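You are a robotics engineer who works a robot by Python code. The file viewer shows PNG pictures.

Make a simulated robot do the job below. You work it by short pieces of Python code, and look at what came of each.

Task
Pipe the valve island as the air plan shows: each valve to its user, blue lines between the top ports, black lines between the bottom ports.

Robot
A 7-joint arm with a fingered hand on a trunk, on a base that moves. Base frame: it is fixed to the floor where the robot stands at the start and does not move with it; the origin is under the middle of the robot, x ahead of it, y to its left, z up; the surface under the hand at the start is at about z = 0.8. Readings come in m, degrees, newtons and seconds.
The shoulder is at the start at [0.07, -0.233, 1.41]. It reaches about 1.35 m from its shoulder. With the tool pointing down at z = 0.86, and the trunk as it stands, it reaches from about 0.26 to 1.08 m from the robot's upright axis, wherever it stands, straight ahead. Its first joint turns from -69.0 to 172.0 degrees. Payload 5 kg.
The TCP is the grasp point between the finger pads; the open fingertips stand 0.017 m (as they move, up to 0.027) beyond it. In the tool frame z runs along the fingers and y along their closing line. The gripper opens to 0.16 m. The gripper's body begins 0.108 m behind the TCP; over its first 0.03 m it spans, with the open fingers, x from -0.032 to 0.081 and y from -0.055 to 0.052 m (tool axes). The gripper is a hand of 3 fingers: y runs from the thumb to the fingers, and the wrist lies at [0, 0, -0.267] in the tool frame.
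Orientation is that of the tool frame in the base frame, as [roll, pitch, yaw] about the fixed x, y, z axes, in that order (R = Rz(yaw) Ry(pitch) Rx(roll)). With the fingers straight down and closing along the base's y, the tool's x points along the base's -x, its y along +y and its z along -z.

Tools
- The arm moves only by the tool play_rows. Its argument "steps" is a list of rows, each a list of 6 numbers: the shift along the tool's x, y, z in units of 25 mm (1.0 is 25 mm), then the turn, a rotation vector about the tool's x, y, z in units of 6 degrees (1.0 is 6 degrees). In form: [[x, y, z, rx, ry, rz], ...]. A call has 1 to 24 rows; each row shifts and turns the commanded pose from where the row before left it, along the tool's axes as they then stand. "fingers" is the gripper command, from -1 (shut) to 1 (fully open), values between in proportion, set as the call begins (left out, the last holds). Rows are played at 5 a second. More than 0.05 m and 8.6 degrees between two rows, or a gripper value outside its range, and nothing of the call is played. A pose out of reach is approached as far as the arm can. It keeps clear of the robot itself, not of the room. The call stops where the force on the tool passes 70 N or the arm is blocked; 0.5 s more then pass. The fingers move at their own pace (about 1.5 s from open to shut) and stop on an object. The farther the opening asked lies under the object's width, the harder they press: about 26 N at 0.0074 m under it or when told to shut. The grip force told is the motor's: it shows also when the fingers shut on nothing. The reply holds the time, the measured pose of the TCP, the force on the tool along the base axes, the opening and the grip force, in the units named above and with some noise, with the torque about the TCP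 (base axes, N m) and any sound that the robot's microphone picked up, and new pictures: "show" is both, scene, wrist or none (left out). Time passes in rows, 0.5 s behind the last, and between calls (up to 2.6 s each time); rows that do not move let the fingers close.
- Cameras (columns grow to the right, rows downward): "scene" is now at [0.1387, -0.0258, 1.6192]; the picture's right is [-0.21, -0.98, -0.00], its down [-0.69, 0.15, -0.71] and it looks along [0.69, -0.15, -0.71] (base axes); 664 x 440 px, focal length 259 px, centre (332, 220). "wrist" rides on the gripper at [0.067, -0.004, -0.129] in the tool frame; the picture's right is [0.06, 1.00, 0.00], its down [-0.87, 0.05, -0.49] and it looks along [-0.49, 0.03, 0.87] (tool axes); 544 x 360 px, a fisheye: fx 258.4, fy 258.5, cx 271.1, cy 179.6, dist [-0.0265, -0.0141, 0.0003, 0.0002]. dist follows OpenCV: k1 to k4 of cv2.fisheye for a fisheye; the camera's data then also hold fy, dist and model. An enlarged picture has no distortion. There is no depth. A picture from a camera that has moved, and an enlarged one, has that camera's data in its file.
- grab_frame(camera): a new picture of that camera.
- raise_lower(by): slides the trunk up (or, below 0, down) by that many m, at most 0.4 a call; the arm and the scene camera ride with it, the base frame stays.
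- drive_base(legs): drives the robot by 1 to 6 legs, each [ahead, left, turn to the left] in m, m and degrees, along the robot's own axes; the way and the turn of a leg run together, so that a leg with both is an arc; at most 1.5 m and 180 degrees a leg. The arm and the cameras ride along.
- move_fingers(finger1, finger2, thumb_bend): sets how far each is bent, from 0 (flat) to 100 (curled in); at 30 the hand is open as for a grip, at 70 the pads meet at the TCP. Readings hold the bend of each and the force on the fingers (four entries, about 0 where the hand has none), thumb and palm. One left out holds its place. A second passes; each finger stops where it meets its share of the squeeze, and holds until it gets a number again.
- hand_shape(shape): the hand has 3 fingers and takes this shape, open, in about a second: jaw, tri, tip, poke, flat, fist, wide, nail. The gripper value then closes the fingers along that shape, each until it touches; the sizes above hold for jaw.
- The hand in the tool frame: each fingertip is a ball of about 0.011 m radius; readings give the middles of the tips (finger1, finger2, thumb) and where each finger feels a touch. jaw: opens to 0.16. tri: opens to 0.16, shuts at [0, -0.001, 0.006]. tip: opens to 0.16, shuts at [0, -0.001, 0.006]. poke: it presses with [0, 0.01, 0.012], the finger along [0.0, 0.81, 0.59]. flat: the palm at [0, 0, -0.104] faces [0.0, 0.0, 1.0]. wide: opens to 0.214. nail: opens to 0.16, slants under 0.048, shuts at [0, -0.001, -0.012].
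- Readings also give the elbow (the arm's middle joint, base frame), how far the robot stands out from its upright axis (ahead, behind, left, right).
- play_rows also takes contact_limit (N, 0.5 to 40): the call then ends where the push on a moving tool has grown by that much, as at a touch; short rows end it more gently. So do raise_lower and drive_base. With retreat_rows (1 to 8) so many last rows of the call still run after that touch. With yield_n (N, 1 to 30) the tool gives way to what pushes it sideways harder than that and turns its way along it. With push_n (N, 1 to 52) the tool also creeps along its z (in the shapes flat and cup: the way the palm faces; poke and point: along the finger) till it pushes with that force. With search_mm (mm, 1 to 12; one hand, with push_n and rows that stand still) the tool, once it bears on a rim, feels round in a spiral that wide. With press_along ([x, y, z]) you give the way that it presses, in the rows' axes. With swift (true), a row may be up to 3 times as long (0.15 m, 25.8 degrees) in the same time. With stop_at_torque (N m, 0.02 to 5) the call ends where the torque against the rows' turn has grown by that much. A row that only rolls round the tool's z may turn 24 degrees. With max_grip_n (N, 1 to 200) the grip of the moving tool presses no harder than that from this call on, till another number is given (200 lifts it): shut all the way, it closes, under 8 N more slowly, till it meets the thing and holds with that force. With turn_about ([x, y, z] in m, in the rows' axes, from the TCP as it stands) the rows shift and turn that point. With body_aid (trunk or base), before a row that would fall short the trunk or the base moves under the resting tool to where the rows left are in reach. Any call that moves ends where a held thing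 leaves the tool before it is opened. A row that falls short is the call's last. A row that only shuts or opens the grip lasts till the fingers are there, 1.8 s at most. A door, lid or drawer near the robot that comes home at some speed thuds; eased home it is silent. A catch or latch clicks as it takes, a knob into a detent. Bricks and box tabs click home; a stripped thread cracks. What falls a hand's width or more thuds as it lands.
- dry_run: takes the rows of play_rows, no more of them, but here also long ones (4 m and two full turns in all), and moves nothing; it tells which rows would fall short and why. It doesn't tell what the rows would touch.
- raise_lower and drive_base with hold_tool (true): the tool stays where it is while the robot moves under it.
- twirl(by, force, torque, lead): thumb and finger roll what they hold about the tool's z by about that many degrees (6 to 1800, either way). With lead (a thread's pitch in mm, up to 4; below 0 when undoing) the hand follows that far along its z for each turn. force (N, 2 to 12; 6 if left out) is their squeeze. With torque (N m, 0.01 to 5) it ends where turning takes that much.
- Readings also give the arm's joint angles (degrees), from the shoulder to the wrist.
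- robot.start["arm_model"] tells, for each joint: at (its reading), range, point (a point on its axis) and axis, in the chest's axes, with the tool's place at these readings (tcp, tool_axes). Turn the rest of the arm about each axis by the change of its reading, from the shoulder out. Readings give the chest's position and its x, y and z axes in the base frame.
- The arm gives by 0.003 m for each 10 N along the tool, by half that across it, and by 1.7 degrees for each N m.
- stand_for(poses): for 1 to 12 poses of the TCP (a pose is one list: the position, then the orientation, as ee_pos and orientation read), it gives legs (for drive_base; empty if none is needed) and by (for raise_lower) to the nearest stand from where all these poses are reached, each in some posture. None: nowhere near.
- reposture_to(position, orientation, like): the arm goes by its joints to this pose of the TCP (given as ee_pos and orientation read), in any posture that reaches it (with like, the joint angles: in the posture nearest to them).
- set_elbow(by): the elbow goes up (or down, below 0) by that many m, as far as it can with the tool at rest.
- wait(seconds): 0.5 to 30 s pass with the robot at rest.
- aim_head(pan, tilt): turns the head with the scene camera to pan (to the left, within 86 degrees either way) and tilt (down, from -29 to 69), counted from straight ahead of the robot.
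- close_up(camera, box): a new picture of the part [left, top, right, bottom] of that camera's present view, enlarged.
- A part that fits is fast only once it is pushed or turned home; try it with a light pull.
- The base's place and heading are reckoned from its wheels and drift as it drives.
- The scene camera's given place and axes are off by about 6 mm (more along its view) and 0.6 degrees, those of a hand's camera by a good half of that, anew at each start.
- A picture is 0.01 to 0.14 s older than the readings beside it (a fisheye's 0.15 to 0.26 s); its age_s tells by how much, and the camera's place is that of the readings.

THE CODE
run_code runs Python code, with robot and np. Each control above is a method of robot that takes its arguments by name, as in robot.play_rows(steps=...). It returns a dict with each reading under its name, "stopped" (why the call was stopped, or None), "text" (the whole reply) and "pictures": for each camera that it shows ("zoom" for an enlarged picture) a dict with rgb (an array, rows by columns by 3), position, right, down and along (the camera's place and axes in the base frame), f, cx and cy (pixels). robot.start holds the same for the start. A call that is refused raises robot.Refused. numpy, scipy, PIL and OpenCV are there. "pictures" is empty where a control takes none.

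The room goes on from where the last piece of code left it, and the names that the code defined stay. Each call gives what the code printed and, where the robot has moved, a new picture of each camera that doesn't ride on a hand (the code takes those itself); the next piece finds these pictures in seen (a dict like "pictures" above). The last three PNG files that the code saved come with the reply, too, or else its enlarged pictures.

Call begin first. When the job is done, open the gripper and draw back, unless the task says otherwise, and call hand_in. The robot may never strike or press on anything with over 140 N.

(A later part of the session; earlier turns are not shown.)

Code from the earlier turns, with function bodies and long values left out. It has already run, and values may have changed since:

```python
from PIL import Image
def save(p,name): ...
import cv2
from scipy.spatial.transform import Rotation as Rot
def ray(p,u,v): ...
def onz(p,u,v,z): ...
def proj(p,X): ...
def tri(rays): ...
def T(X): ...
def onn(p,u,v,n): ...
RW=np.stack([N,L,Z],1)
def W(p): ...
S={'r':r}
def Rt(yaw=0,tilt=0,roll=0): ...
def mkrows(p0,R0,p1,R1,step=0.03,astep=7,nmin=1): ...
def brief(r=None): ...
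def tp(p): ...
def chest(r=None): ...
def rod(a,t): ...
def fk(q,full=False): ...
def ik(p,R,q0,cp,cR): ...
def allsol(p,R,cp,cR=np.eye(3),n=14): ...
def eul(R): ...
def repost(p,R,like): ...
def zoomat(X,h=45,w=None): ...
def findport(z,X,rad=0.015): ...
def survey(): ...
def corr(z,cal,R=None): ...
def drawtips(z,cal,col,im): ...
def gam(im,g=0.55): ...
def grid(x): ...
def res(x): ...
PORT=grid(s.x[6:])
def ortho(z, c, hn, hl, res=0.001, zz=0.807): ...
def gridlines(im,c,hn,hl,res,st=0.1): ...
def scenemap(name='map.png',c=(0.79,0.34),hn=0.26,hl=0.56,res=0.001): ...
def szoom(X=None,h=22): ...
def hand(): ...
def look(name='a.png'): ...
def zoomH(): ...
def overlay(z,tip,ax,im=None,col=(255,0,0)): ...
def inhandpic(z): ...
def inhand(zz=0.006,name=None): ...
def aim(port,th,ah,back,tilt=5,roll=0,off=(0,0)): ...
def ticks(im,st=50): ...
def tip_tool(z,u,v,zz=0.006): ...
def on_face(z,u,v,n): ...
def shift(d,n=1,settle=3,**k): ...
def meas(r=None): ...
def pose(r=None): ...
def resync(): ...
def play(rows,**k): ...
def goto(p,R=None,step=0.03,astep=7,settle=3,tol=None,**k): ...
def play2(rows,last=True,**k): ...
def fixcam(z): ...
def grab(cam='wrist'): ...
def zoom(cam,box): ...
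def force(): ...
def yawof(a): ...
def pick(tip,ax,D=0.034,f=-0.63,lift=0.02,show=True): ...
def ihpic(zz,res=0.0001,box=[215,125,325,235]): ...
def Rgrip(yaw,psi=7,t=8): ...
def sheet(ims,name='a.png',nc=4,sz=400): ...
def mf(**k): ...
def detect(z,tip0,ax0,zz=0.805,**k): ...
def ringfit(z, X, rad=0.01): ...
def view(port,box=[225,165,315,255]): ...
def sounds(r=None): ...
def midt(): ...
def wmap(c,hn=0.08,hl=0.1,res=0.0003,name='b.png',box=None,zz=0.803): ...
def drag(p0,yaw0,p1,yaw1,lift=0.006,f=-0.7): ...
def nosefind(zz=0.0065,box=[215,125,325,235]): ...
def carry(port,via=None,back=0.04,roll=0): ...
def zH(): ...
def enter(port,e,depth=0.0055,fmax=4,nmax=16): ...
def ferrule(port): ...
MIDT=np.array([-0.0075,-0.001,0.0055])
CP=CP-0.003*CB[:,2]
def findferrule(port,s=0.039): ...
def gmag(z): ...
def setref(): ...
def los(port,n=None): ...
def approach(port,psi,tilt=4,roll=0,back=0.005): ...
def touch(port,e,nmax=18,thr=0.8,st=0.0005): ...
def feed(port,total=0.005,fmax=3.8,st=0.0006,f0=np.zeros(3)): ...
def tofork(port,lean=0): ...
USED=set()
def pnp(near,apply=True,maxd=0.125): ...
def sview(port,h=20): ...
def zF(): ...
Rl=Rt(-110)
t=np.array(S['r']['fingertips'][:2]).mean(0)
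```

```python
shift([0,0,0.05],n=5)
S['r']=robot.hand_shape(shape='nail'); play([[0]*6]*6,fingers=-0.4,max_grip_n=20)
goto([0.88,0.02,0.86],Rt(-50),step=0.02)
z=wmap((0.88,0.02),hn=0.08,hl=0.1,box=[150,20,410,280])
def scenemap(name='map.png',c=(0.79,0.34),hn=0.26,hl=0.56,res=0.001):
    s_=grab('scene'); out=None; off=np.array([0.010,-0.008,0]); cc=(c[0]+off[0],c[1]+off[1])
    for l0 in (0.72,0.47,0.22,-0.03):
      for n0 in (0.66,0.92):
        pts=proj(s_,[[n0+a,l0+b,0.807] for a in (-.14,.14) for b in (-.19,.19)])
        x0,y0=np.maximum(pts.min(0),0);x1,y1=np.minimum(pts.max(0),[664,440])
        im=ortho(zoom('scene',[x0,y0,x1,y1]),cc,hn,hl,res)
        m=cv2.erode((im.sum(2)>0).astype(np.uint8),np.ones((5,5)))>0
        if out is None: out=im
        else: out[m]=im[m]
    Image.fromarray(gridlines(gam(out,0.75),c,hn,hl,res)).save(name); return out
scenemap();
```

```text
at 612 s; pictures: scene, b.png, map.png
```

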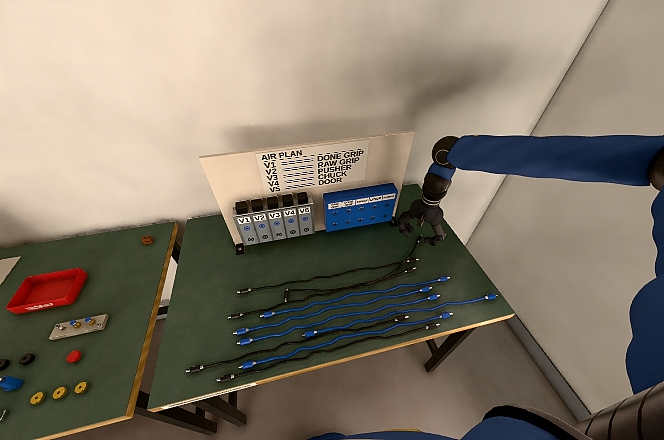

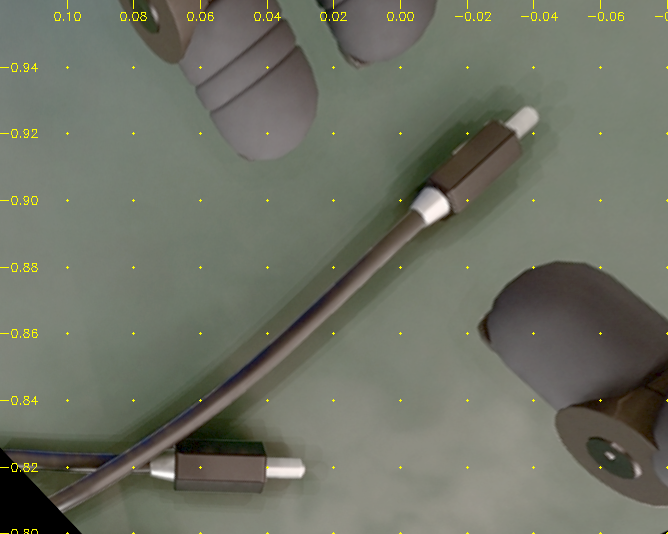

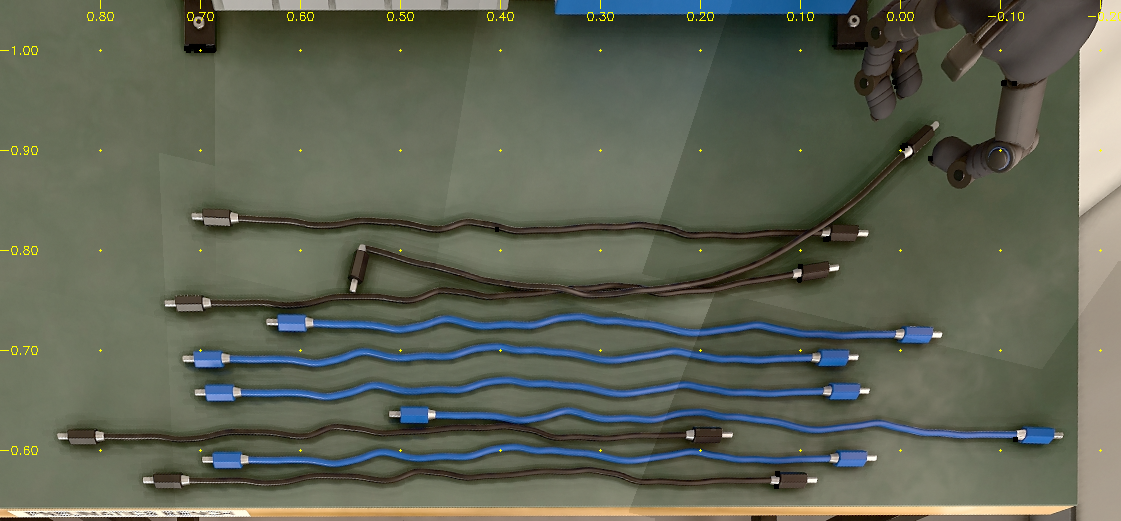

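```python
tip,ax,sc=detect(z,[0.927,-0.04,0.805],[0.67,-0.74,0]); print(tip,ax,sc)
im=pick(tip,ax,D=0.0335)
carry('U4b',([0.92,0.08,0.86],Rt(-30)))
th,psi,o=nosefind()
def approach(port,psi,tilt=4,roll=0,back=0.008):
    ps=np.radians(psi); R_=aim(port,th,np.array([-np.cos(ps),np.sin(ps),0]),0,tilt=tilt,roll=roll)[1]
    P=PORT[port].copy(); S['c']=P.copy(); setref()
    d=R_@(th-CP); S['los']=d/d[0]
    goto(P-0.011*S['los']-R_@th,R_,step=0.006,astep=2,contact_limit=4)
    S['f0']=RW.T@np.array(play([[0]*6]*6)['mean force'])*0.5
    e,sl,im=los(port); dn=e[0]-back; shift(np.array([0,e[1],e[2]])+dn*S['los'],n=3)
    e,sl,im=los(port); print('aligned',(e*1000).round(1),[float(v) for v in sl],force().round(1))
    return e,im
def touch(port,e,nmax=26,thr=0.8,verbose=False):
    ims=[]
    for i in range(nmax):
        st=0.0007 if e[0]>0.004 else 0.0005
        shift(np.array([0,0.6*e[1],0.6*e[2]])+st*S['los'],settle=4); f=force()-S['f0']; e,sl,im=los(port); ims.append(im)
        hit=f[0]<-thr or abs(f[2])>1.0 or max(abs(sl[0]),abs(sl[1]))>3
        if hit: f=(f+RW.T@np.array(play([[0]*6]*6)['mean force'])-S['f0'])/2; hit=f[0]<-thr*0.8 or abs(f[2])>0.8 or max(abs(sl[0]),abs(sl[1]))>3
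        if verbose or hit: print((e*1000).round(1),[float(v) for v in sl],f.round(1))
        if hit or e[0]<-0.004: break
    return e,ims
e,im=approach('U4b',psi*0.5); e,ims=touch('U4b',e,verbose=True); sheet([o[:400],im]+ims[-2:],sz=330); hand()
```

```text
[ 0.9268 -0.04    0.805 ] [ 0.684  -0.7295  0.    ] 1142.1072
STOPPED stopped in row 7: the force on the tool changed by as much as was asked; the commanded pos
down [ 0.9067 -0.0132  0.7996]
tips [[0.0146, 0.0076, -0.0116], [-0.0147, 0.0148, -0.0123], [-0.0001, -0.0196, -0.0135]] ff [1.9, 3.2, 0.0, 0.1, 5.9, 0.0] gap 0.0071 5.0 {'touch': [[0.0112, 0.0067, -0.006], [-0.0144, 0.0065, -0.0102], [0.0004, -0.0096, -0.0121]]}
tips [[0.015, 0.0092, -0.0122], [-0.0147, 0.0148, -0.0123], [-0.0001, -0.0196, -0.0135]] ff [0.7, 2.1, 0.0, 0.1, 4.8, 0.1] gap 0.0069 5.2 {'touch': [[0.0064, 0.0047, -0.0125], [-0.0145, 0.0051, -0.013], [-0.0004, -0.0089, -0.0132]]}
tips [[0.015, 0.0092, -0.0122], [-0.0147, 0.0148, -0.0123], [-0.0001, -0.0196, -0.0135]] ff [0.7, 2.2, 0.0, 0.0, 4.6, 0.0] gap 0.0069 5.0 {'touch': [[0.0073, 0.0046, -0.0122], [-0.015, 0.0049, -0.0125], [-0.0006, -0.009, -0.0127]]}
nose [ 0.0321 -0.0041  0.0065] yaw 0.0 score 377
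aligned [ 8.  -0.  -0.5] [0.0, 0.0, 0.69] [-0.2 -0.2 -0.2]
[ 7.3 -0.  -0.5] [0.0, 0.0, 0.68] [-0.1 -0.1  0. ]
[ 6.6 -0.2 -0.1] [0.0, 0.0, 0.67] [ 0.  -0.1  0.2]
[ 5.9 -0.3 -0.5] [0.0, 0.0, 0.69] [ 0.  -0.1 -0. ]
[ 5.2 -0.2  0.1] [0.0, 0.0, 0.7] [-0.2 -0.1 -0.1]
[ 4.5 -0.2  0. ] [0.0, 0.0, 0.7] [ 0.1 -0.2  0.1]
[ 3.8  0.8 -0.1] [0.0, 0.0, 0.73] [-0.3  0.2 -0.1]
[ 3.3 -0.1 -0.8] [0.0, 0.0, 0.73] [-0.1 -0.  -0. ]
[ 2.8 -0.3 -0.3] [0.0, 0.0, 0.72] [-0.   0.3 -0.2]
[ 2.3 -0.5  0.2] [0.0, 0.0, 0.72] [-0.2  0.   0.2]
[1.8 0.1 0.6] [0.0, 0.0, 0.74] [-0.2  0.1 -0.3]
[1.3 0.1 0.1] [0.0, 0.0, 0.75] [0.  0.  0.1]
[0.8 0.1 0.2] [0.0, 0.0, 0.75] [-0.   0.1 -0.1]
[0.3 0.8 1. ] [0.0, 0.0, 0.77] [-0.1  0.4 -0.2]
[-0.2 -0.4  0.3] [0.0, 0.0, 0.75] [0.1 0.  0.1]
[-0.7 -0.1 -1. ] [-2.0, 4.0, 0.73] [-0.1 -0.2  0.6]
tips [[0.015, 0.0092, -0.0122], [-0.0147, 0.0148, -0.0123], [-0.0001, -0.0196, -0.0135]] ff [0.9, 2.0, 0.1, 0.0, 5.4, 0.1] gap 0.0069 5.2 {'touch': [[0.0068, 0.0054, -0.0117], [-0.0145, 0.0052, -0.0127], [0.0001, -0.0085, -0.0129]]}
at 649 s; pictures: scene, a.png
```

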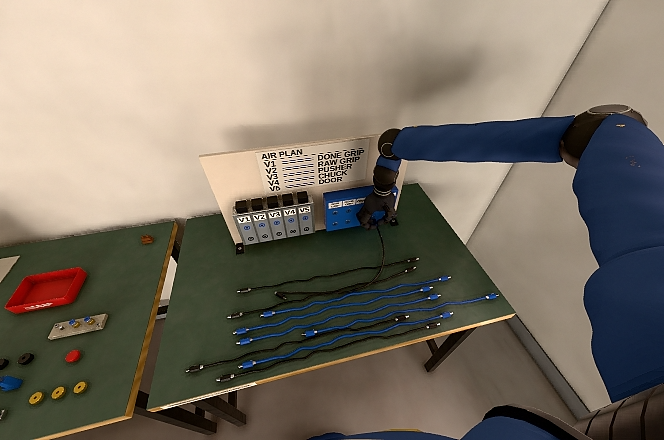

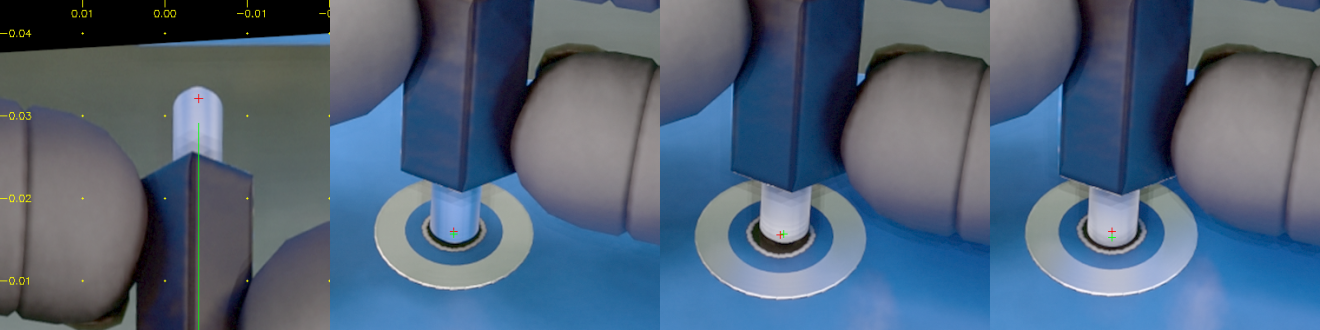

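```python
ims=feed('U4b',total=0.0017,fmax=3.5,f0=S['f0'])
for g in (9,14,20):
    play([[0]*6]*6,fingers=-1,max_grip_n=g); print(g,force().round(1),end=' '); hand(); ims.append(los('U4b')[2])
ims+=feed('U4b',total=0.006,fmax=14,f0=S['f0']); hand(); print(sounds()); sheet(ims[-12:],sz=300,nc=6)
```

```text
0.6 [-1.3 -0.1 -1.2] [-3.0, 3.0, 0.73] [-0.2 -0.4  0.2] [1.0, 2.1] 5.4 0.0069
1.2 [-1.9  0.  -2.2] [-3.0, 1.0, 0.75] [-1.5 -0.5 -0.4] [1.3, 2.0] 5.2 0.0069
1.8 [-2.5  0.1 -2.7] [3.0, 0.0, 0.77] [-2.6  0.5 -0.4] [1.7, 2.8] 4.8 0.0068
9 [-1.9  0.5 -0.3] tips [[0.0147, 0.0093, -0.0116], [-0.0147, 0.0148, -0.0123], [-0.0001, -0.0178, -0.0127]] ff [2.0, 4.4, 0.1, 0.0, 8.0, 0.0] gap 0.006 9.0 {'touch': [[0.0074, 0.005, -0.0122], [-0.0148, 0.0061, -0.013], [-0.0002, -0.008, -0.0118]]}
14 [-1.6  0.5 -0.2] tips [[0.0147, 0.0093, -0.0116], [-0.0147, 0.0148, -0.0123], [-0.0005, -0.0172, -0.0129]] ff [2.4, 6.9, 0.0, 0.0, 12.9, 0.0] gap 0.0048 13.7 {'touch': [[0.0071, 0.006, -0.0125], [-0.0144, 0.0059, -0.0121], [0.0001, -0.0086, -0.012]]}
20 [-1.5  0.6 -0.1] tips [[0.0158, 0.0084, -0.0117], [-0.0153, 0.014, -0.0104], [0.0003, -0.0153, -0.0141]] ff [3.4, 9.9, 0.0, 0.1, 18.1, 0.0] gap 0.0038 19.7 {'touch': [[0.0067, 0.0065, -0.0119], [-0.0153, 0.0054, -0.0118], [0.0006, -0.0082, -0.0119]]}
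0.6 [-3.1 -0.1 -2.8] [4.0, -2.0, 0.63] [-3.5  0.7  0.3] [3.7, 10.0] 18.3 0.0036
1.2 [-3.7 -0.2 -3. ] [4.0, -2.0, 0.62] [-3.9  0.6  0.1] [3.9, 9.9] 18.3 0.0034
1.8 [-4.3 -0.1 -2.9] [-1.0, -3.0, 0.61] [-4.5 -0.3 -0. ] [3.4, 9.6] 19.2 0.0034
2.4 [-4.9 -0.3 -3.8] [0.0, -3.0, 0.59] [-5.2  0.5  0.8] [3.6, 10.1] 18.2 0.0032
3.0 [-5.5 -0.3 -4.2] [-4.0, -3.0, 0.55] [-3.8 -0.8  1. ] [2.9, 9.9] 18.4 0.003
3.6 [-6.1 -0.4 -4.6] [-2.0, -2.0, 0.55] [-2.8 -0.2  0.5] [2.9, 9.7] 18.9 0.003
4.2 [-6.7 -0.3 -4.8] [-1.0, -3.0, 0.55] [-6.8  0.5  0.7] [3.7, 10.0] 18.4 0.003
4.8 [-7.3 -0.3 -5.1] [-2.0, -5.0, 0.54] [-7.  -0.6 -0.5] [3.5, 9.3] 18.8 0.0029
5.4 [-7.9 -0.2 -5.2] [0.0, -5.0, 0.54] [-9.6  0.7  0.6] [4.3, 10.2] 18.2 0.0029
6.0 [-8.5 -0.2 -5.4] [1.0, -5.0, 0.53] [-9.2  0.8  0.7] [4.5, 10.4] 18.1 0.0029
6.6 [-9.1 -0.2 -5.8] [0.0, -6.0, 0.53] [-9.2  0.2  0.3] [4.7, 10.3] 18.3 0.0029
tips [[0.0149, 0.007, -0.0116], [-0.0155, 0.0125, -0.0117], [0.0004, -0.0165, -0.0139]] ff [4.7, 10.3, 0.0, 0.1, 18.3, 0.1] gap 0.0029 20.2 {'touch': [[0.0073, 0.0071, -0.0118], [-0.0142, 0.0054, -0.0118], [0.0002, -0.0082, -0.0121]]}
[]
at 671 s; pictures: scene, a.png
```

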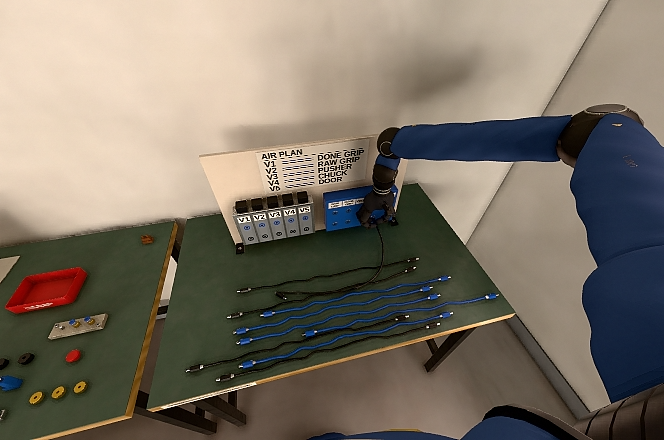

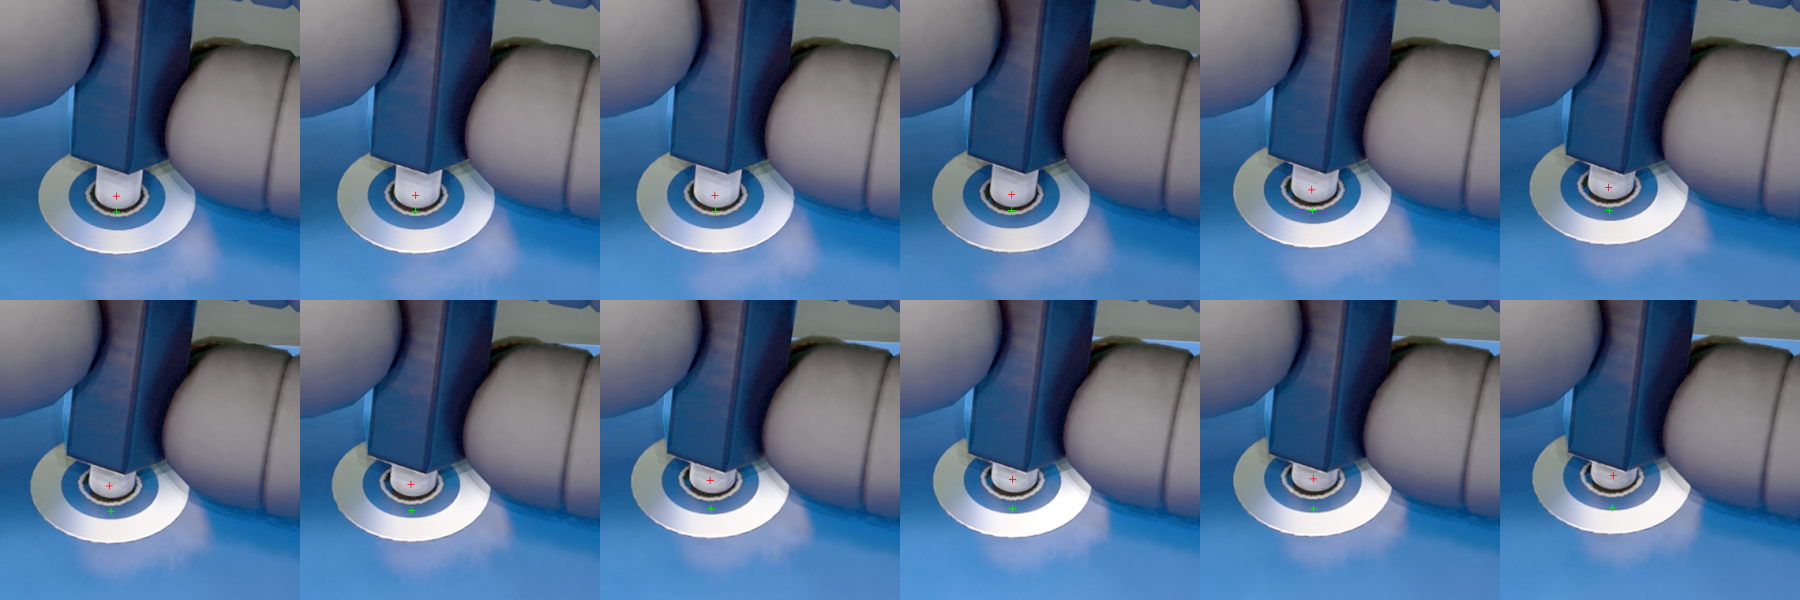

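```python
play([[0]*6]*4,fingers=-1,max_grip_n=26)
ims=[]
for i in range(12):
    f=force()-S['f0']; lat=np.clip(f[1:]*0.0002,-0.0004,0.0004)*(np.abs(f[1:])>0.7)
    shift([0.001,lat[0],lat[1]],settle=3); snd=sounds(); f=force()-S['f0']; e,sl,im=los('U4b'); ims.append(im)
    print((e*1000).round(1),[float(v) for v in sl],f.round(1),S['r']['finger forces'][:2],S['r']['finger forces'][4],S['r']['touch'][1],snd)
    if f[0]<-25 or snd: break
sheet(ims[-6:],sz=300,nc=6)
```

```text
[-10.1  -0.4  -6.5] [1.0, -5.0, 0.5] [-11.6  -2.4  -0.2] [4.6, 14.1] 26.9 [-0.0154, 0.0063, -0.0125] []
[-11.1  -0.2  -6.7] [1.0, -6.0, 0.49] [-14.4  -0.6   0.7] [5.1, 15.6] 25.8 [-0.0152, 0.0065, -0.0115] []
[-12.1  -0.2  -6.8] [1.0, -7.0, 0.48] [-17.8  -2.1   1.6] [5.7, 17.3] 26.4 [-0.0145, 0.0061, -0.0124] []
pose differs [-0.0061  0.0003 -0.0003] [ 0.3354 -0.1358 -0.4316]
[-7.   0.4  2.3] [5.0, -6.0, 0.48] [-18.    0.3  -0.1] [6.0, 18.2] 25.5 [-0.0152, 0.0052, -0.0127] []
[-8.   0.3  2.5] [6.0, -6.0, 0.48] [-21.3   0.4   0.9] [6.7, 19.8] 26.5 [-0.0159, 0.0072, -0.0122] []
[-9.   2.4  3. ] [6.0, -7.0, 0.47] [-24.8  -0.2   0.8] [7.2, 21.4] 26.2 [-0.0161, 0.007, -0.0118] []
[-10.    1.8   3. ] [6.0, -7.0, 0.46] [-27.5  -0.1   0.7] [7.8, 23.7] 26.1 [-0.0161, 0.007, -0.0124] []
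at 683 s; pictures: scene, a.png
```

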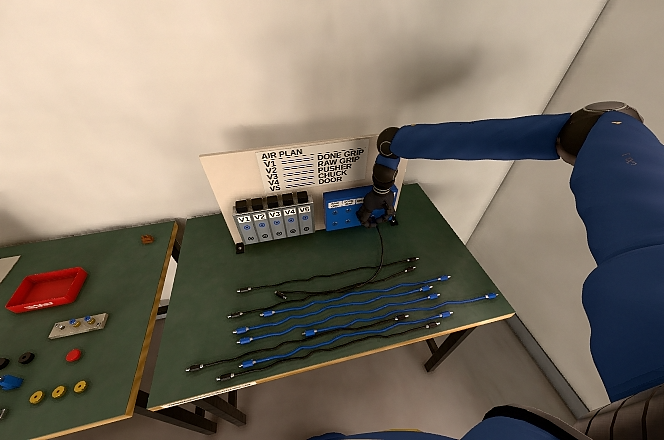

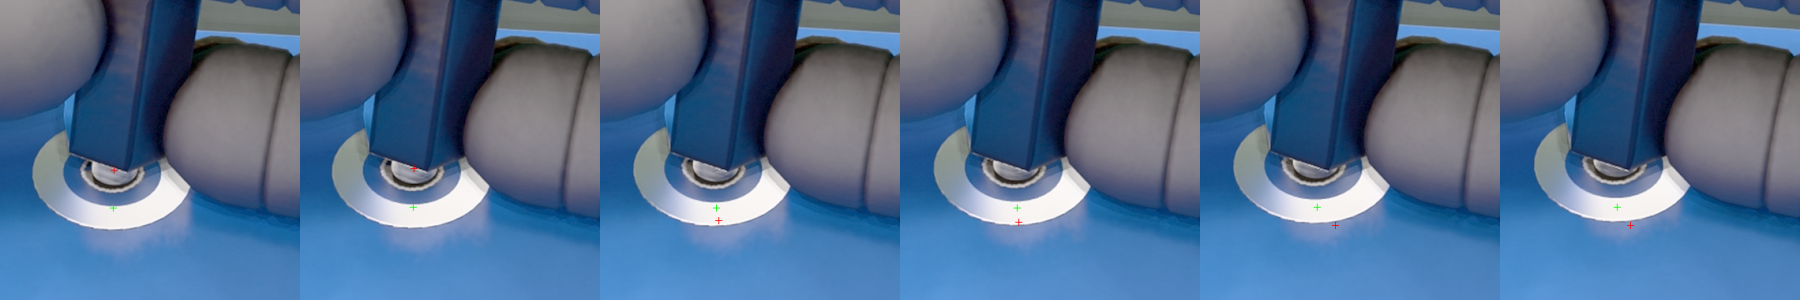

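```python
for i in range(6):
    shift([-0.001,0,0],settle=2); print(force().round(1),S['r']['finger forces'])
play([[0]*6]*6,fingers=-0.66); print(force().round(1)); hand(); ims=[zH()]
shift([-0.008,0,0],n=4); print(force().round(1)); resync()
def depth(port):
    P=PORT[port]; z=zoomat(P+np.array([-0.02,0,0]),60); 
    c,rr,s_=ringfit(z,P); t_,a_,sc=detect(z,c+np.array([0.006,0,0]),[1,0,0],zz=c[2],rng_=0.008,da=6)
    print('ring',((c-P)*1000).round(1),'tip',((t_-c)*1000).round(1),round(yawof(a_),1),round(sc)); return c,t_,overlay(z,t_,a_)
c,t_,im=depth('U4b'); sheet(ims+[im,sview('U4b',14)],sz=500)
```

```text
[-25.7   0.1   0.6] [7.0, 24.9, 0.0, 0.2, 26.2, 0.0]
[-23.   -1.4   0.5] [6.4, 24.4, 0.0, 0.0, 26.3, 0.0]
[-16.6  -0.6  -0.3] [5.3, 22.9, 0.0, 0.1, 25.9, 0.1]
[-12.6  -0.4  -1.4] [4.8, 22.2, 0.0, 0.0, 25.7, 0.0]
[-10.3  -0.4  -1.2] [4.3, 21.5, 0.1, 0.0, 26.3, 0.0]
[-8.7 -1.5 -0. ] [4.2, 21.5, 0.1, 0.1, 26.4, 0.0]
[-1.8 -0.3  0.1]
tips [[0.0154, 0.0237, -0.0117], [-0.0146, 0.0255, -0.0118], [-0.0002, -0.0256, -0.0123]] ff [0.0, 1.4, 0.0, 0.0, 0.0, 0.1] gap 0.0281 0.0 {'touch': [None, [-0.0261, 0.0496, -0.0202], None]}
[ 0.1  0.2 -0. ]
ring [ 0.  -1.1 -3.2] tip [8.4 6.7 0. ] 6.0 964
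at 696 s; pictures: scene, a.png
```

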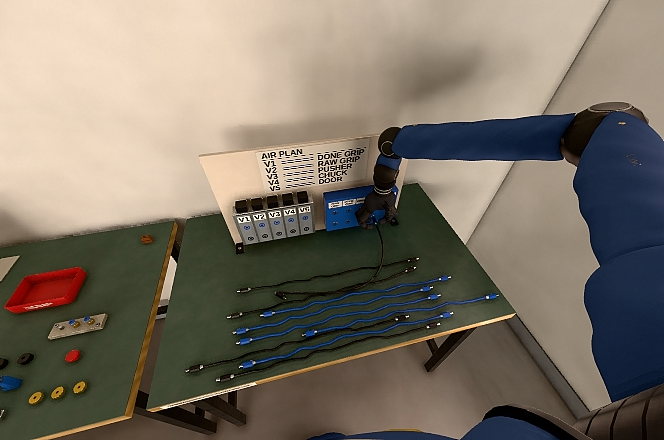

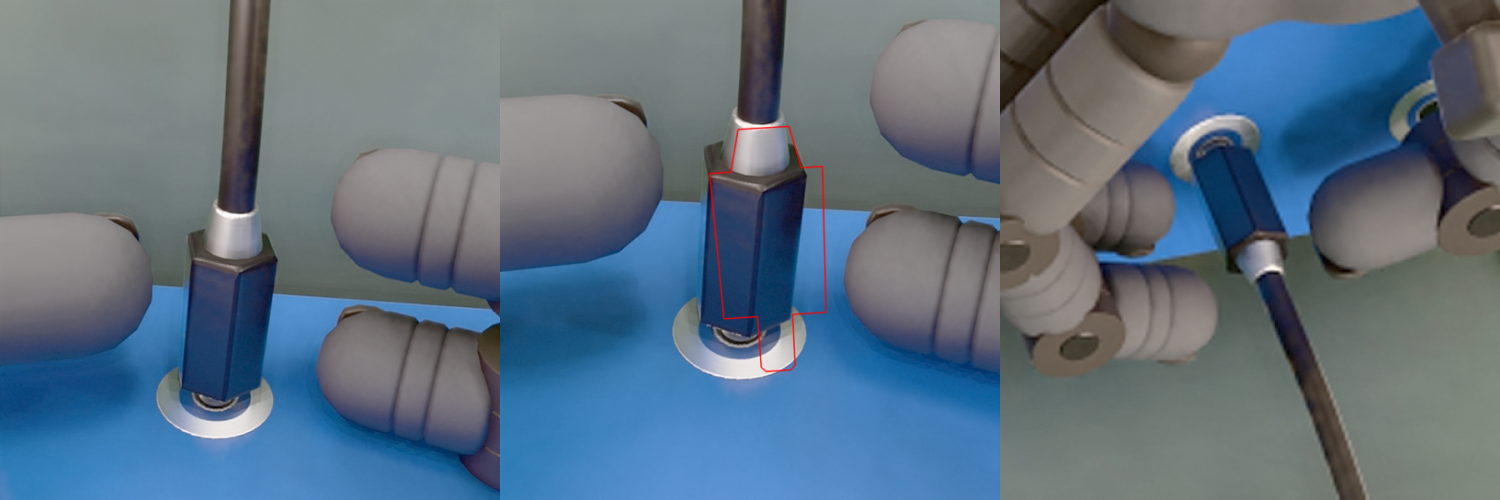

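```python
def findport(z,X,rad=0.015):
    u,v=proj(z,X)[0]; a_=np.linspace(0,2*np.pi,24,endpoint=False)
    E=proj(z,X+0.0033*np.stack([0*a_,np.cos(a_),np.sin(a_)],1)).astype(np.float32); A=cv2.contourArea(E); s=z['f']/((X-z['position'])@z['along'])
    g=cv2.GaussianBlur(z['rgb'].astype(np.float32).max(2),(0,0),1.2); best=None
    for thr in (45,70):
        n,lab,st,ce=cv2.connectedComponentsWithStats((g<thr).astype(np.uint8))
        for i in range(1,n):
            a=st[i,4]
            if not(0.6*A<a<1.4*A): continue
            cnt=cv2.findContours((lab==i).astype(np.uint8),cv2.RETR_EXTERNAL,cv2.CHAIN_APPROX_NONE)[0][0]
            if len(cnt)<8: continue
            (cx,cy),(e1,e2),_=cv2.fitEllipse(cnt); fill=a/(np.pi*(e1+1)*(e2+1)/4); d=np.hypot(ce[i][0]-u,ce[i][1]-v)
            if 0.93<fill<1.07 and d<rad*s and (best is None or d<best[0]): best=(d,ce[i],max(e1,e2)/s)
        if best: break
    return best
def topinch(port,tilt=45,psi=23,roll=0):
    P=PORT[port]
    play([[0]*6]*2,fingers=-0.55); shift([-0.008,0,0.05],n=5,settle=0,contact_limit=5); shift([-0.025,0,0.005],n=2,settle=0)
    S['r']=robot.hand_shape(shape='tip'); play([[0]*6]*5,fingers=-0.62,max_grip_n=26)
    Rg=Rot.from_euler('x',roll,degrees=True).as_matrix()@Rgrip(0,psi,tilt)
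    goto(P+np.array([-0.055,0,0.045])-Rg@MIDT,Rg,step=0.01,astep=4); return Rg
P=PORT['U4b']; Rg=topinch('U4b'); pnp('U4b')
goto(P+np.array([-0.035,0,0.025])-Rg@MIDT,Rg,step=0.006,contact_limit=3); pnp('U4b')
z=zoom('wrist',[190,70,370,250]); Image.fromarray(overlay(z,P+np.array([0.007,0,0]),np.array([1.,0,0]))).save('a.png'); brief()
```

```text
pnp [-1.2  0.9 -0.2] ['U2t', 'U3t', 'U4t', 'U5b'] [0.4 0.2 0.3 0.3]
pnp [-0.4  0.7 -0.6] ['U3t', 'U5b'] [0.1 0.1]
p [0.9612 0.153  0.8966] F [ 0.0391 -0.3246  0.19  ] gap 0.0307 0.1 q [82.6, 62.7, -112.3, 118.9, -26.0, -47.6, 6.4]
at 710 s; pictures: scene, a.png
```

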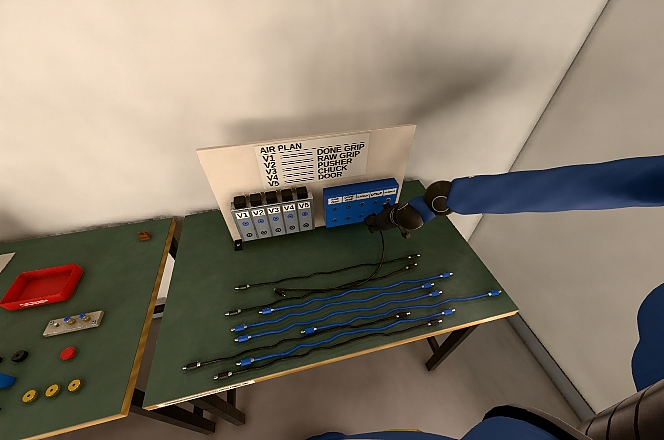

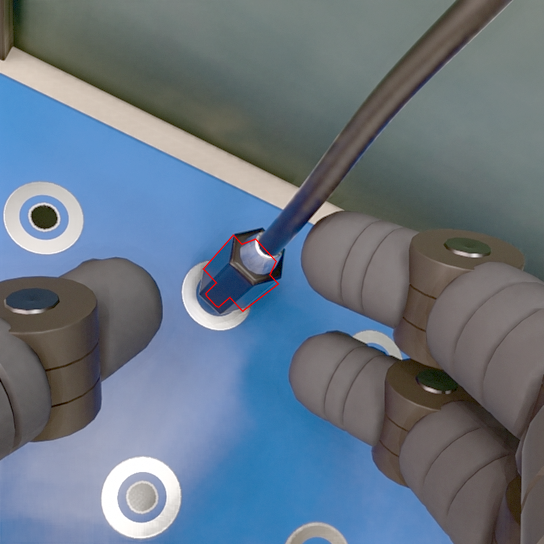

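```python
play([[0]*6]*2,fingers=-0.52)
goto(P+np.array([-0.027,0,-0.0015])-Rg@MIDT,Rg,step=0.004,contact_limit=3); pnp('U4b')
goto(P+np.array([-0.024,-0.001,-0.0015])-Rg@MIDT,Rg,step=0.004,contact_limit=3); print(force().round(1)); ims=[zH()]
for f_,g in ((-0.75,5),(-1,5),(-1,12),(-1,26)):
    play([[0]*6]*6,fingers=f_,max_grip_n=g); print(g,force().round(1),end=' '); hand(); ims.append(zH())
    p,R=pose(); print('mid',((p+R@midt()-P)*1000).round(1))
    if abs(force()[1])>2.5 or abs(force()[2])>2.5: break
sheet(ims,nc=5,sz=350)
```

```text
pnp [-1.9 -0.3  0.2] ['U3b', 'U3t', 'U4t'] [0.4 0.1 0.4]
[-0.1  0.  -0.3]
5 [-0.1 -0.   0. ] tips [[0.015, 0.021, 0.006], [-0.0154, 0.0216, 0.006], [-0.0006, -0.022, 0.0056]] ff [0.1, 0.1, 0.1, 0.0, 0.1, 0.1] gap 0.02 0.1 {}
mid [-23.7  -0.1  -1.6]
5 [-0.  -0.2  0.3] tips [[0.0147, 0.0081, 0.0051], [-0.0153, 0.0144, 0.0072], [0.0, -0.0139, 0.0052]] ff [0.1, 4.5, 0.0, 0.1, 4.9, 0.1] gap 0.0023 4.9 {'touch': [None, [-0.0133, 0.0064, 0.0064], [-0.0033, -0.0052, 0.005]]}
mid [-23.8   0.2  -2.2]
12 [ 0.7 -0.9  1. ] tips [[0.0146, 0.0038, 0.0025], [-0.0153, 0.0144, 0.0072], [0.0004, -0.0117, 0.0057]] ff [0.1, 8.4, 0.1, 0.0, 10.8, 0.0] gap 0.0017 12.0 {'touch': [None, [-0.0122, 0.0079, 0.0056], [-0.0031, -0.0043, 0.0051]]}
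mid [-24.    1.1  -2.9]
26 [ 1.6 -1.3  1.1] tips [[0.0158, 0.0015, 0.0026], [-0.0153, 0.0144, 0.0072], [0.0002, -0.0111, 0.0051]] ff [0.0, 15.7, 0.1, 0.1, 21.7, 0.1] gap 0.001 26.4 {'touch': [None, [-0.0131, 0.0076, 0.006], [-0.0027, -0.0044, 0.0038]]}
mid [-24.2   1.5  -2.7]
at 721 s; pictures: scene, a.png
```

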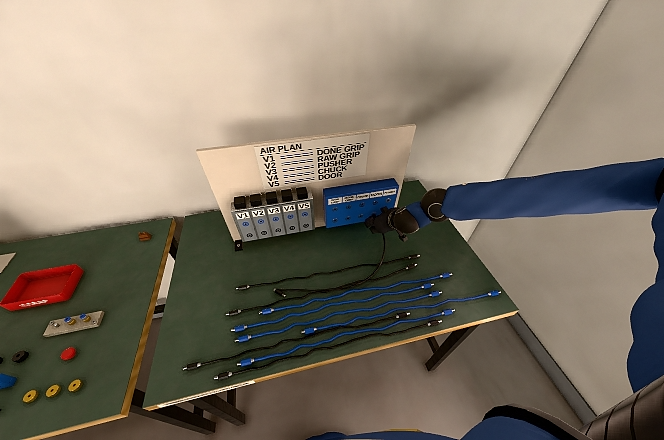

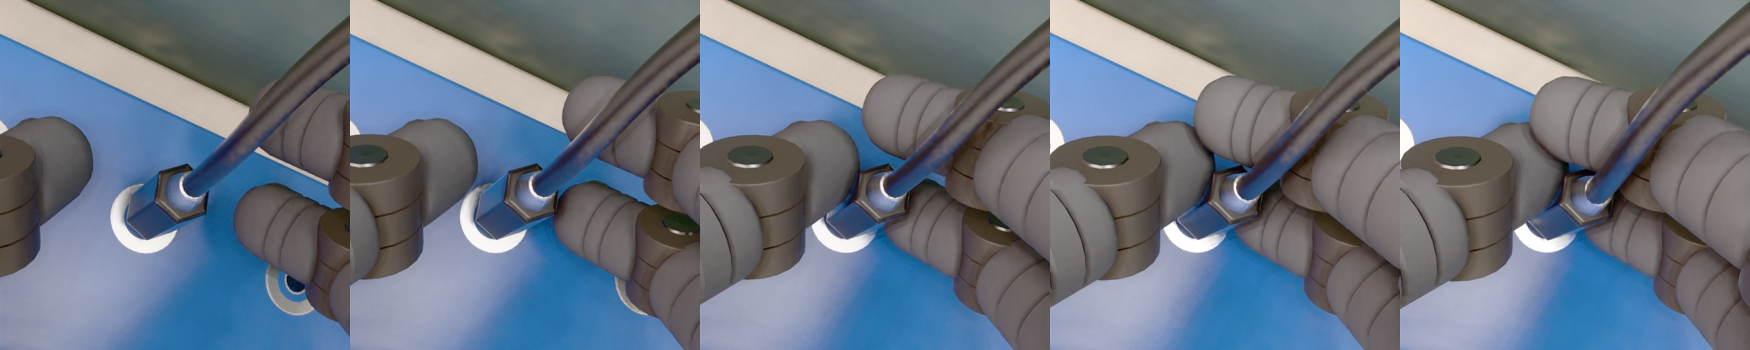

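```python
def home(port,nmax=22,fmax=32,st=0.001):
    ims=[];clicked=False
    for i in range(nmax):
        f=force(); lat=np.clip(f[1:]*0.0003,-0.0006,0.0006)*(np.abs(f[1:])>0.8)
        S['est']=(S['est'][0]*0.5+meas()[0]*0.5,S['est'][1])
        shift([st,lat[0],lat[1]],settle=2); snd=sounds(); f=force(); t=S['r']; p,R=meas()
        print(i,((p+R@midt()-PORT[port])*1000).round(1),f.round(1),t['finger forces'][:2],t['finger forces'][4],t['finger_gap'],snd)
        if i%3==2: ims.append(zH())
        if snd: clicked=True
        if f[0]<-fmax or snd: break
    ims.append(zH()); return clicked,ims
shift([0,-0.001,0.001]); ok,ims=home('U4b'); sheet(ims,nc=4,sz=350); print(S['r']['text'])
```

```text
0 [-21.5   0.2  -3.1] [-0.3  3.  -0.7] [0.0, 18.2] 20.8 0.001 []
1 [-21.3   0.4  -3.2] [-2.7  1.5 -0.2] [0.0, 17.8] 21.6 0.001 []
2 [-21.4   0.5  -2.8] [-2.4  0.7 -1.4] [0.0, 17.7] 21.8 0.001 []
3 [-20.7   1.2  -2.4] [-6.9  0.  -0.5] [0.0, 17.9] 23.5 0.0012 []
4 [-20.7   1.9  -2.2] [-9.9  0.1 -0.8] [0.0, 17.8] 24.2 0.0012 []
5 [-20.6   2.   -2.8] [-10.6   0.1  -0.2] [0.1, 18.0] 24.7 0.0013 []
6 [-19.1   2.3  -3. ] [-13.1  -0.4   0.6] [0.2, 18.3] 25.4 0.0012 []
7 [-18.8   2.4  -2.9] [-14.9  -1.2  -0.2] [0.0, 18.0] 26.7 0.0017 []
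8 [-18.7   2.5  -2.9] [-15.4  -1.   -0.3] [0.0, 18.0] 26.7 0.0017 []
9 [-19.1   1.9  -3.2] [-17.2  -0.7  -0.4] [0.0, 18.2] 26.1 0.0018 []
10 [-18.8   1.3  -3.2] [-18.8  -1.4   1.5] [0.1, 18.5] 27.8 0.0021 []
11 [-17.1   1.2  -2.6] [-15.8  -2.9  -0.9] [0.0, 18.2] 27.4 0.0023 []
12 [-16.9   1.1  -2.5] [-15.   -0.8  -0.3] [0.0, 23.3] 25.8 0.0023 ['heard: snap']
t: 730.6
ee_pos: [0.9219, -0.3657, 0.8713]
orientation: [-158.4, 40.5, -178.8]
ft_force: [-13.0, 6.8, -0.1]
mean force: [-13.31, 6.89, -0.29]
ft_torque: [-0.03, 0.0, 0.19]
finger_gap: 0.0023
grasp_force: 26.3
shape: tip
bend: [74.0, 67.0, 70.0]
finger forces: [0.0, 23.3, 0.0, 0.1, 25.8, 0.1]
fingertips: [[0.0151, 0.0013, 0.0014], [-0.0152, 0.0161, 0.0069], [0.0006, -0.0103, 0.0037]]
touch: [-, [-0.0136, 0.0096, 0.0092], [-0.0016, -0.0022, 0.0028]]
joint angles: [80.6, 61.1, -112.9, 115.0, -21.7, -46.1, 2.9]
elbow: [0.3584, -0.4468, 1.3253]
joints allow a turn about the tool's z of: [180.0, -190.0]
trunk travel left (down, up): [-0.778, 0.162]
robot x, y, heading: [0.4152, 0.35, -31.4]
stands out: [0.832, 0.28, 0.28, 0.808]
chest position: [0.4157, 0.3387, 1.3891]
chest axes: [[0.8521, -0.5235, -0.0025], [0.5235, 0.852, 0.0052], [-0.0006, -0.0057, 1.0]]
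head pan, tilt: [-12.0, 45.0]
heard: snap
at 731 s; pictures: scene, a.png
```

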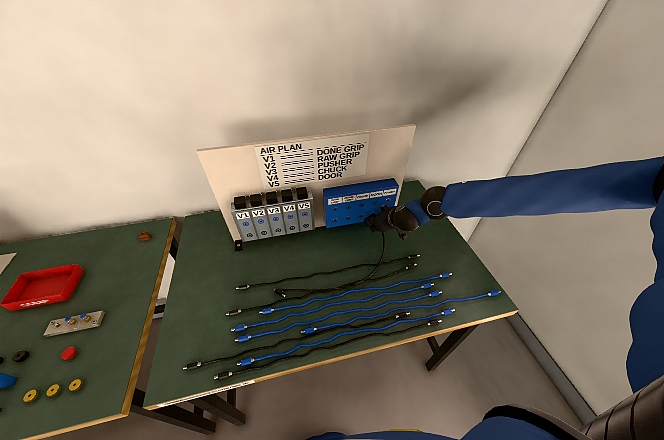

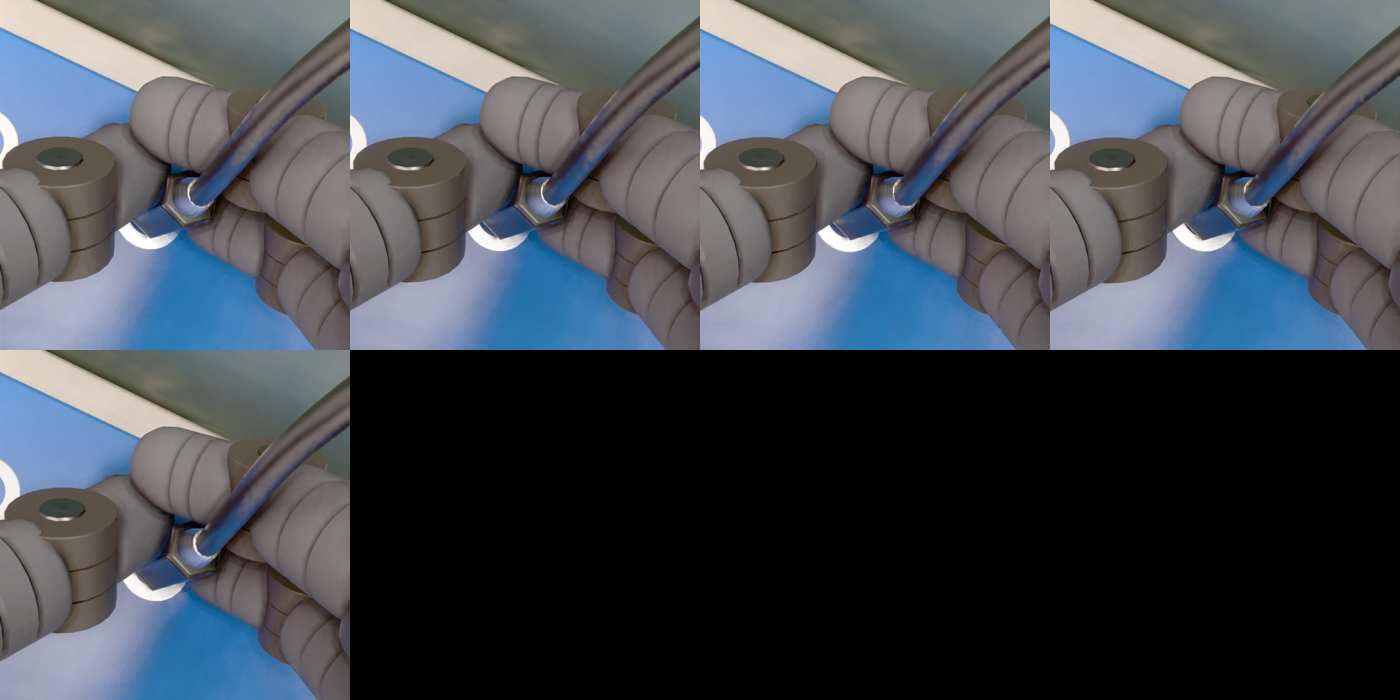

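```python
def pulltest(port,fp=9):
    out=[]
    for i in range(16):
        f=force(); lat=np.clip(f[1:]*0.0003,-0.0006,0.0006)*(np.abs(f[1:])>1)
        shift([-0.0015 if f[0]<0 else -0.001,lat[0],lat[1]],settle=2); f=force(); out.append(round(f[0],1))
        if sounds(): print(sounds())
        if f[0]>fp: break
    held=f[0]>fp; print('pull',[float(v) for v in out],'HOLDS' if held else 'NOT HELD')
    if held: shift([f[0]*0.00035,0,0],n=2)
    return held
def leave(port):
    play([[0]*6]*6,fingers=-0.6); shift([-0.008,0,0.0],n=2,settle=0); shift([-0.005,0,0.035],n=5,contact_limit=4); resync()
pulltest('U4b'); leave('U4b'); USED.add('U4b')
goto(PORT['U4b']+np.array([-0.05,0,0.05]),Rt(0,0),step=0.01,astep=4); pnp('U4b')
z=zoomat(PORT['U4b']+np.array([-0.015,0,0])); sheet([overlay(z,PORT['U4b']+np.array([0.012,0,0]),np.array([1.,0,0])),sview('U4b',12)],sz=500); scenemap();
```

```text
pose differs [0.0064 0.0001 0.0011] [ 0.2121 -0.1468 -0.1245]
pull [-13.4, -10.6, -7.3, -4.9, -1.1, 1.1, 4.3, 7.2, 7.8, 9.6] HOLDS
pnp [ 0.2 -1.   3.2] ['U4t', 'U5t'] [0.1 0.1]
at 747 s; pictures: scene, a.png, map.png
```

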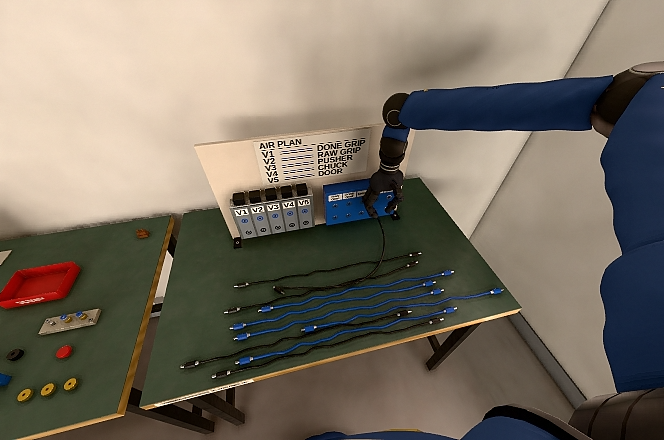

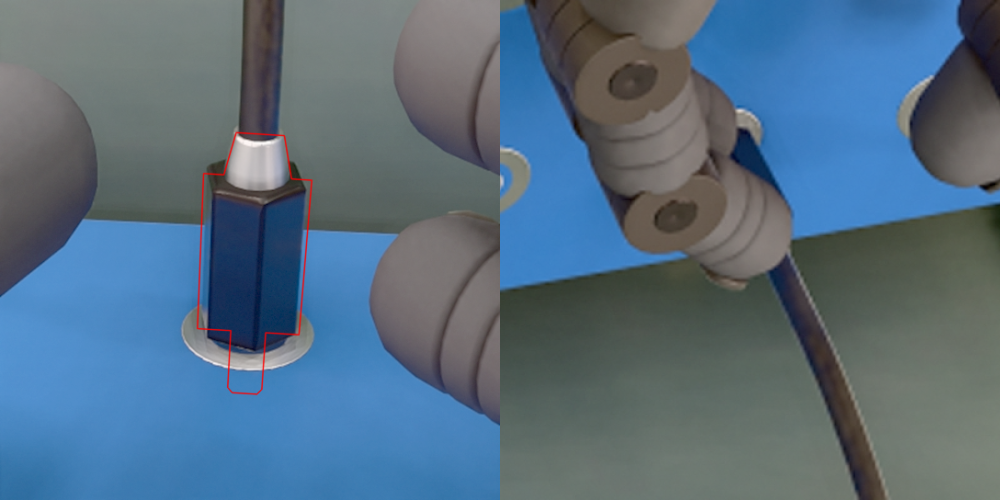

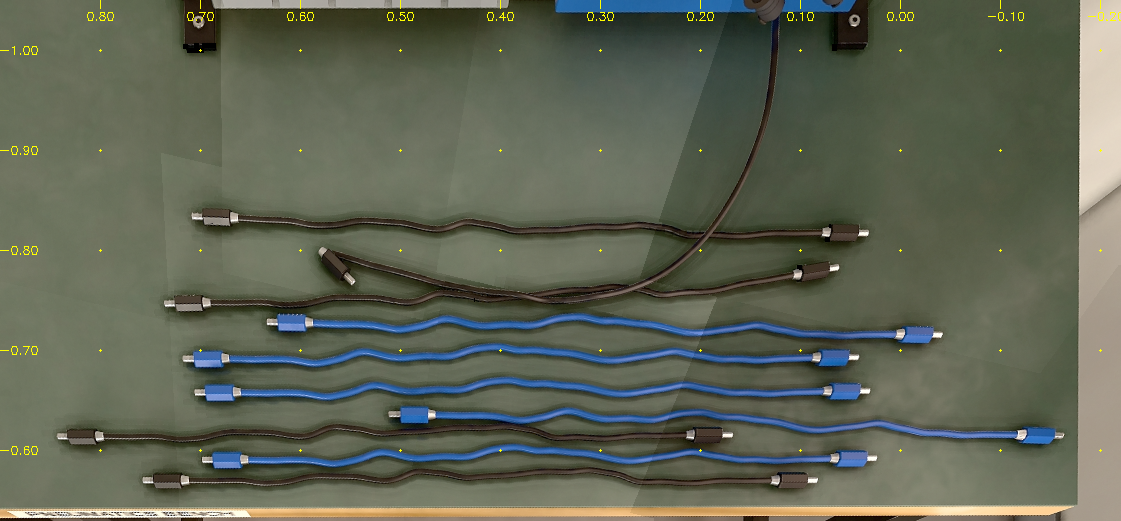

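```python
def trunk(zt=1.42):
    dz=zt-S['r']['chest position'][2]
    if abs(dz)>0.02:
        S['r']=robot.raise_lower(by=float(dz),hold_tool=True); resync()
        if S['r']['stopped']: print(S['r']['stopped'])
def shape(sh,f,g=5):
    S['r']=robot.hand_shape(shape=sh); play([[0]*6]*5,fingers=f,max_grip_n=20); play([[0]*6],max_grip_n=g)
goto([0.86,0.2,0.97],Rt(10)); trunk(); shape('nail',-0.5)
goto([0.79,0.52,0.95],Rt(75)); goto([0.79,0.52,0.87],Rt(75)); brief()
z=wmap((0.79,0.53),hn=0.07,hl=0.1,box=[150,20,390,260])
```

```text
p [0.7899 0.5206 0.8693] F [-0.1643  0.182  -0.89  ] gap 0.0402 0.0 q [91.4, 15.6, -117.7, 110.6, -63.9, -8.1, 16.6]
at 760 s; pictures: scene, b.png
```

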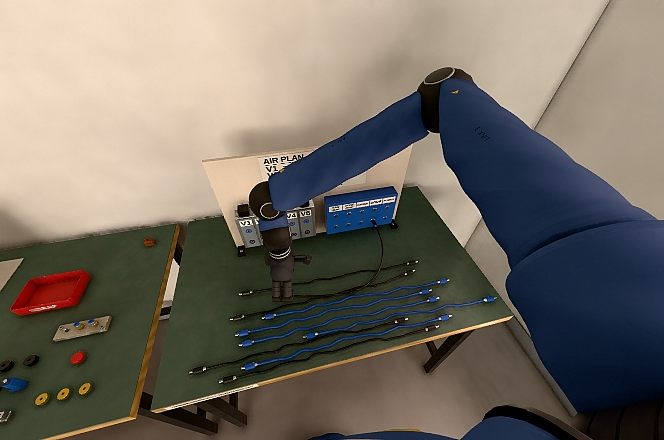

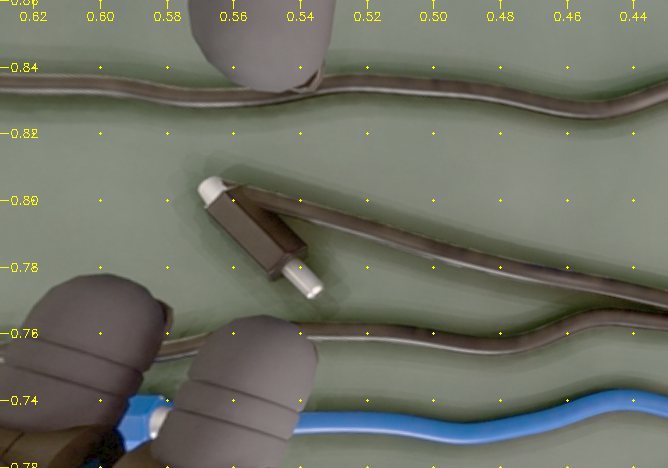

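```python
def hosegrab(p0,yaw0,f=-0.8):
    goto([p0[0],p0[1],0.83],Rt(yaw0),step=0.012,astep=4,fingers=f,max_grip_n=20)
    goto([p0[0],p0[1],0.807],step=0.005,settle=1,contact_limit=6)
    shift([0,0,-0.011],n=7,settle=1,contact_limit=3)
    play([[0]*6]*4,fingers=-0.94,max_grip_n=8)
def hosedrop():
    p,R=pose(); goto([p[0],p[1],0.802],step=0.003,contact_limit=3)
    play([[0]*6]*4,fingers=-0.6); shift([0,0,0.045],n=4)
hosegrab((0.7868,0.503),76); shift([0,0,0.045],n=6); ims=[zH()]
goto([0.885,0.53,0.845],Rt(70),step=0.008,astep=3); ims.append(zH())
goto([0.87,0.49,0.805],Rt(70),step=0.006); goto([0.86,0.44,0.805],Rt(60),step=0.006); hosedrop()
goto([0.885,0.49,0.86],Rt(60)); sheet(ims,sz=300)
z=wmap((0.88,0.49),hn=0.07,hl=0.1,box=[150,20,390,260])
```

```text
STOPPED stopped in row 7: the force on the tool changed by as much as was asked; the commanded pos
at 782 s; pictures: scene, a.png, b.png
```

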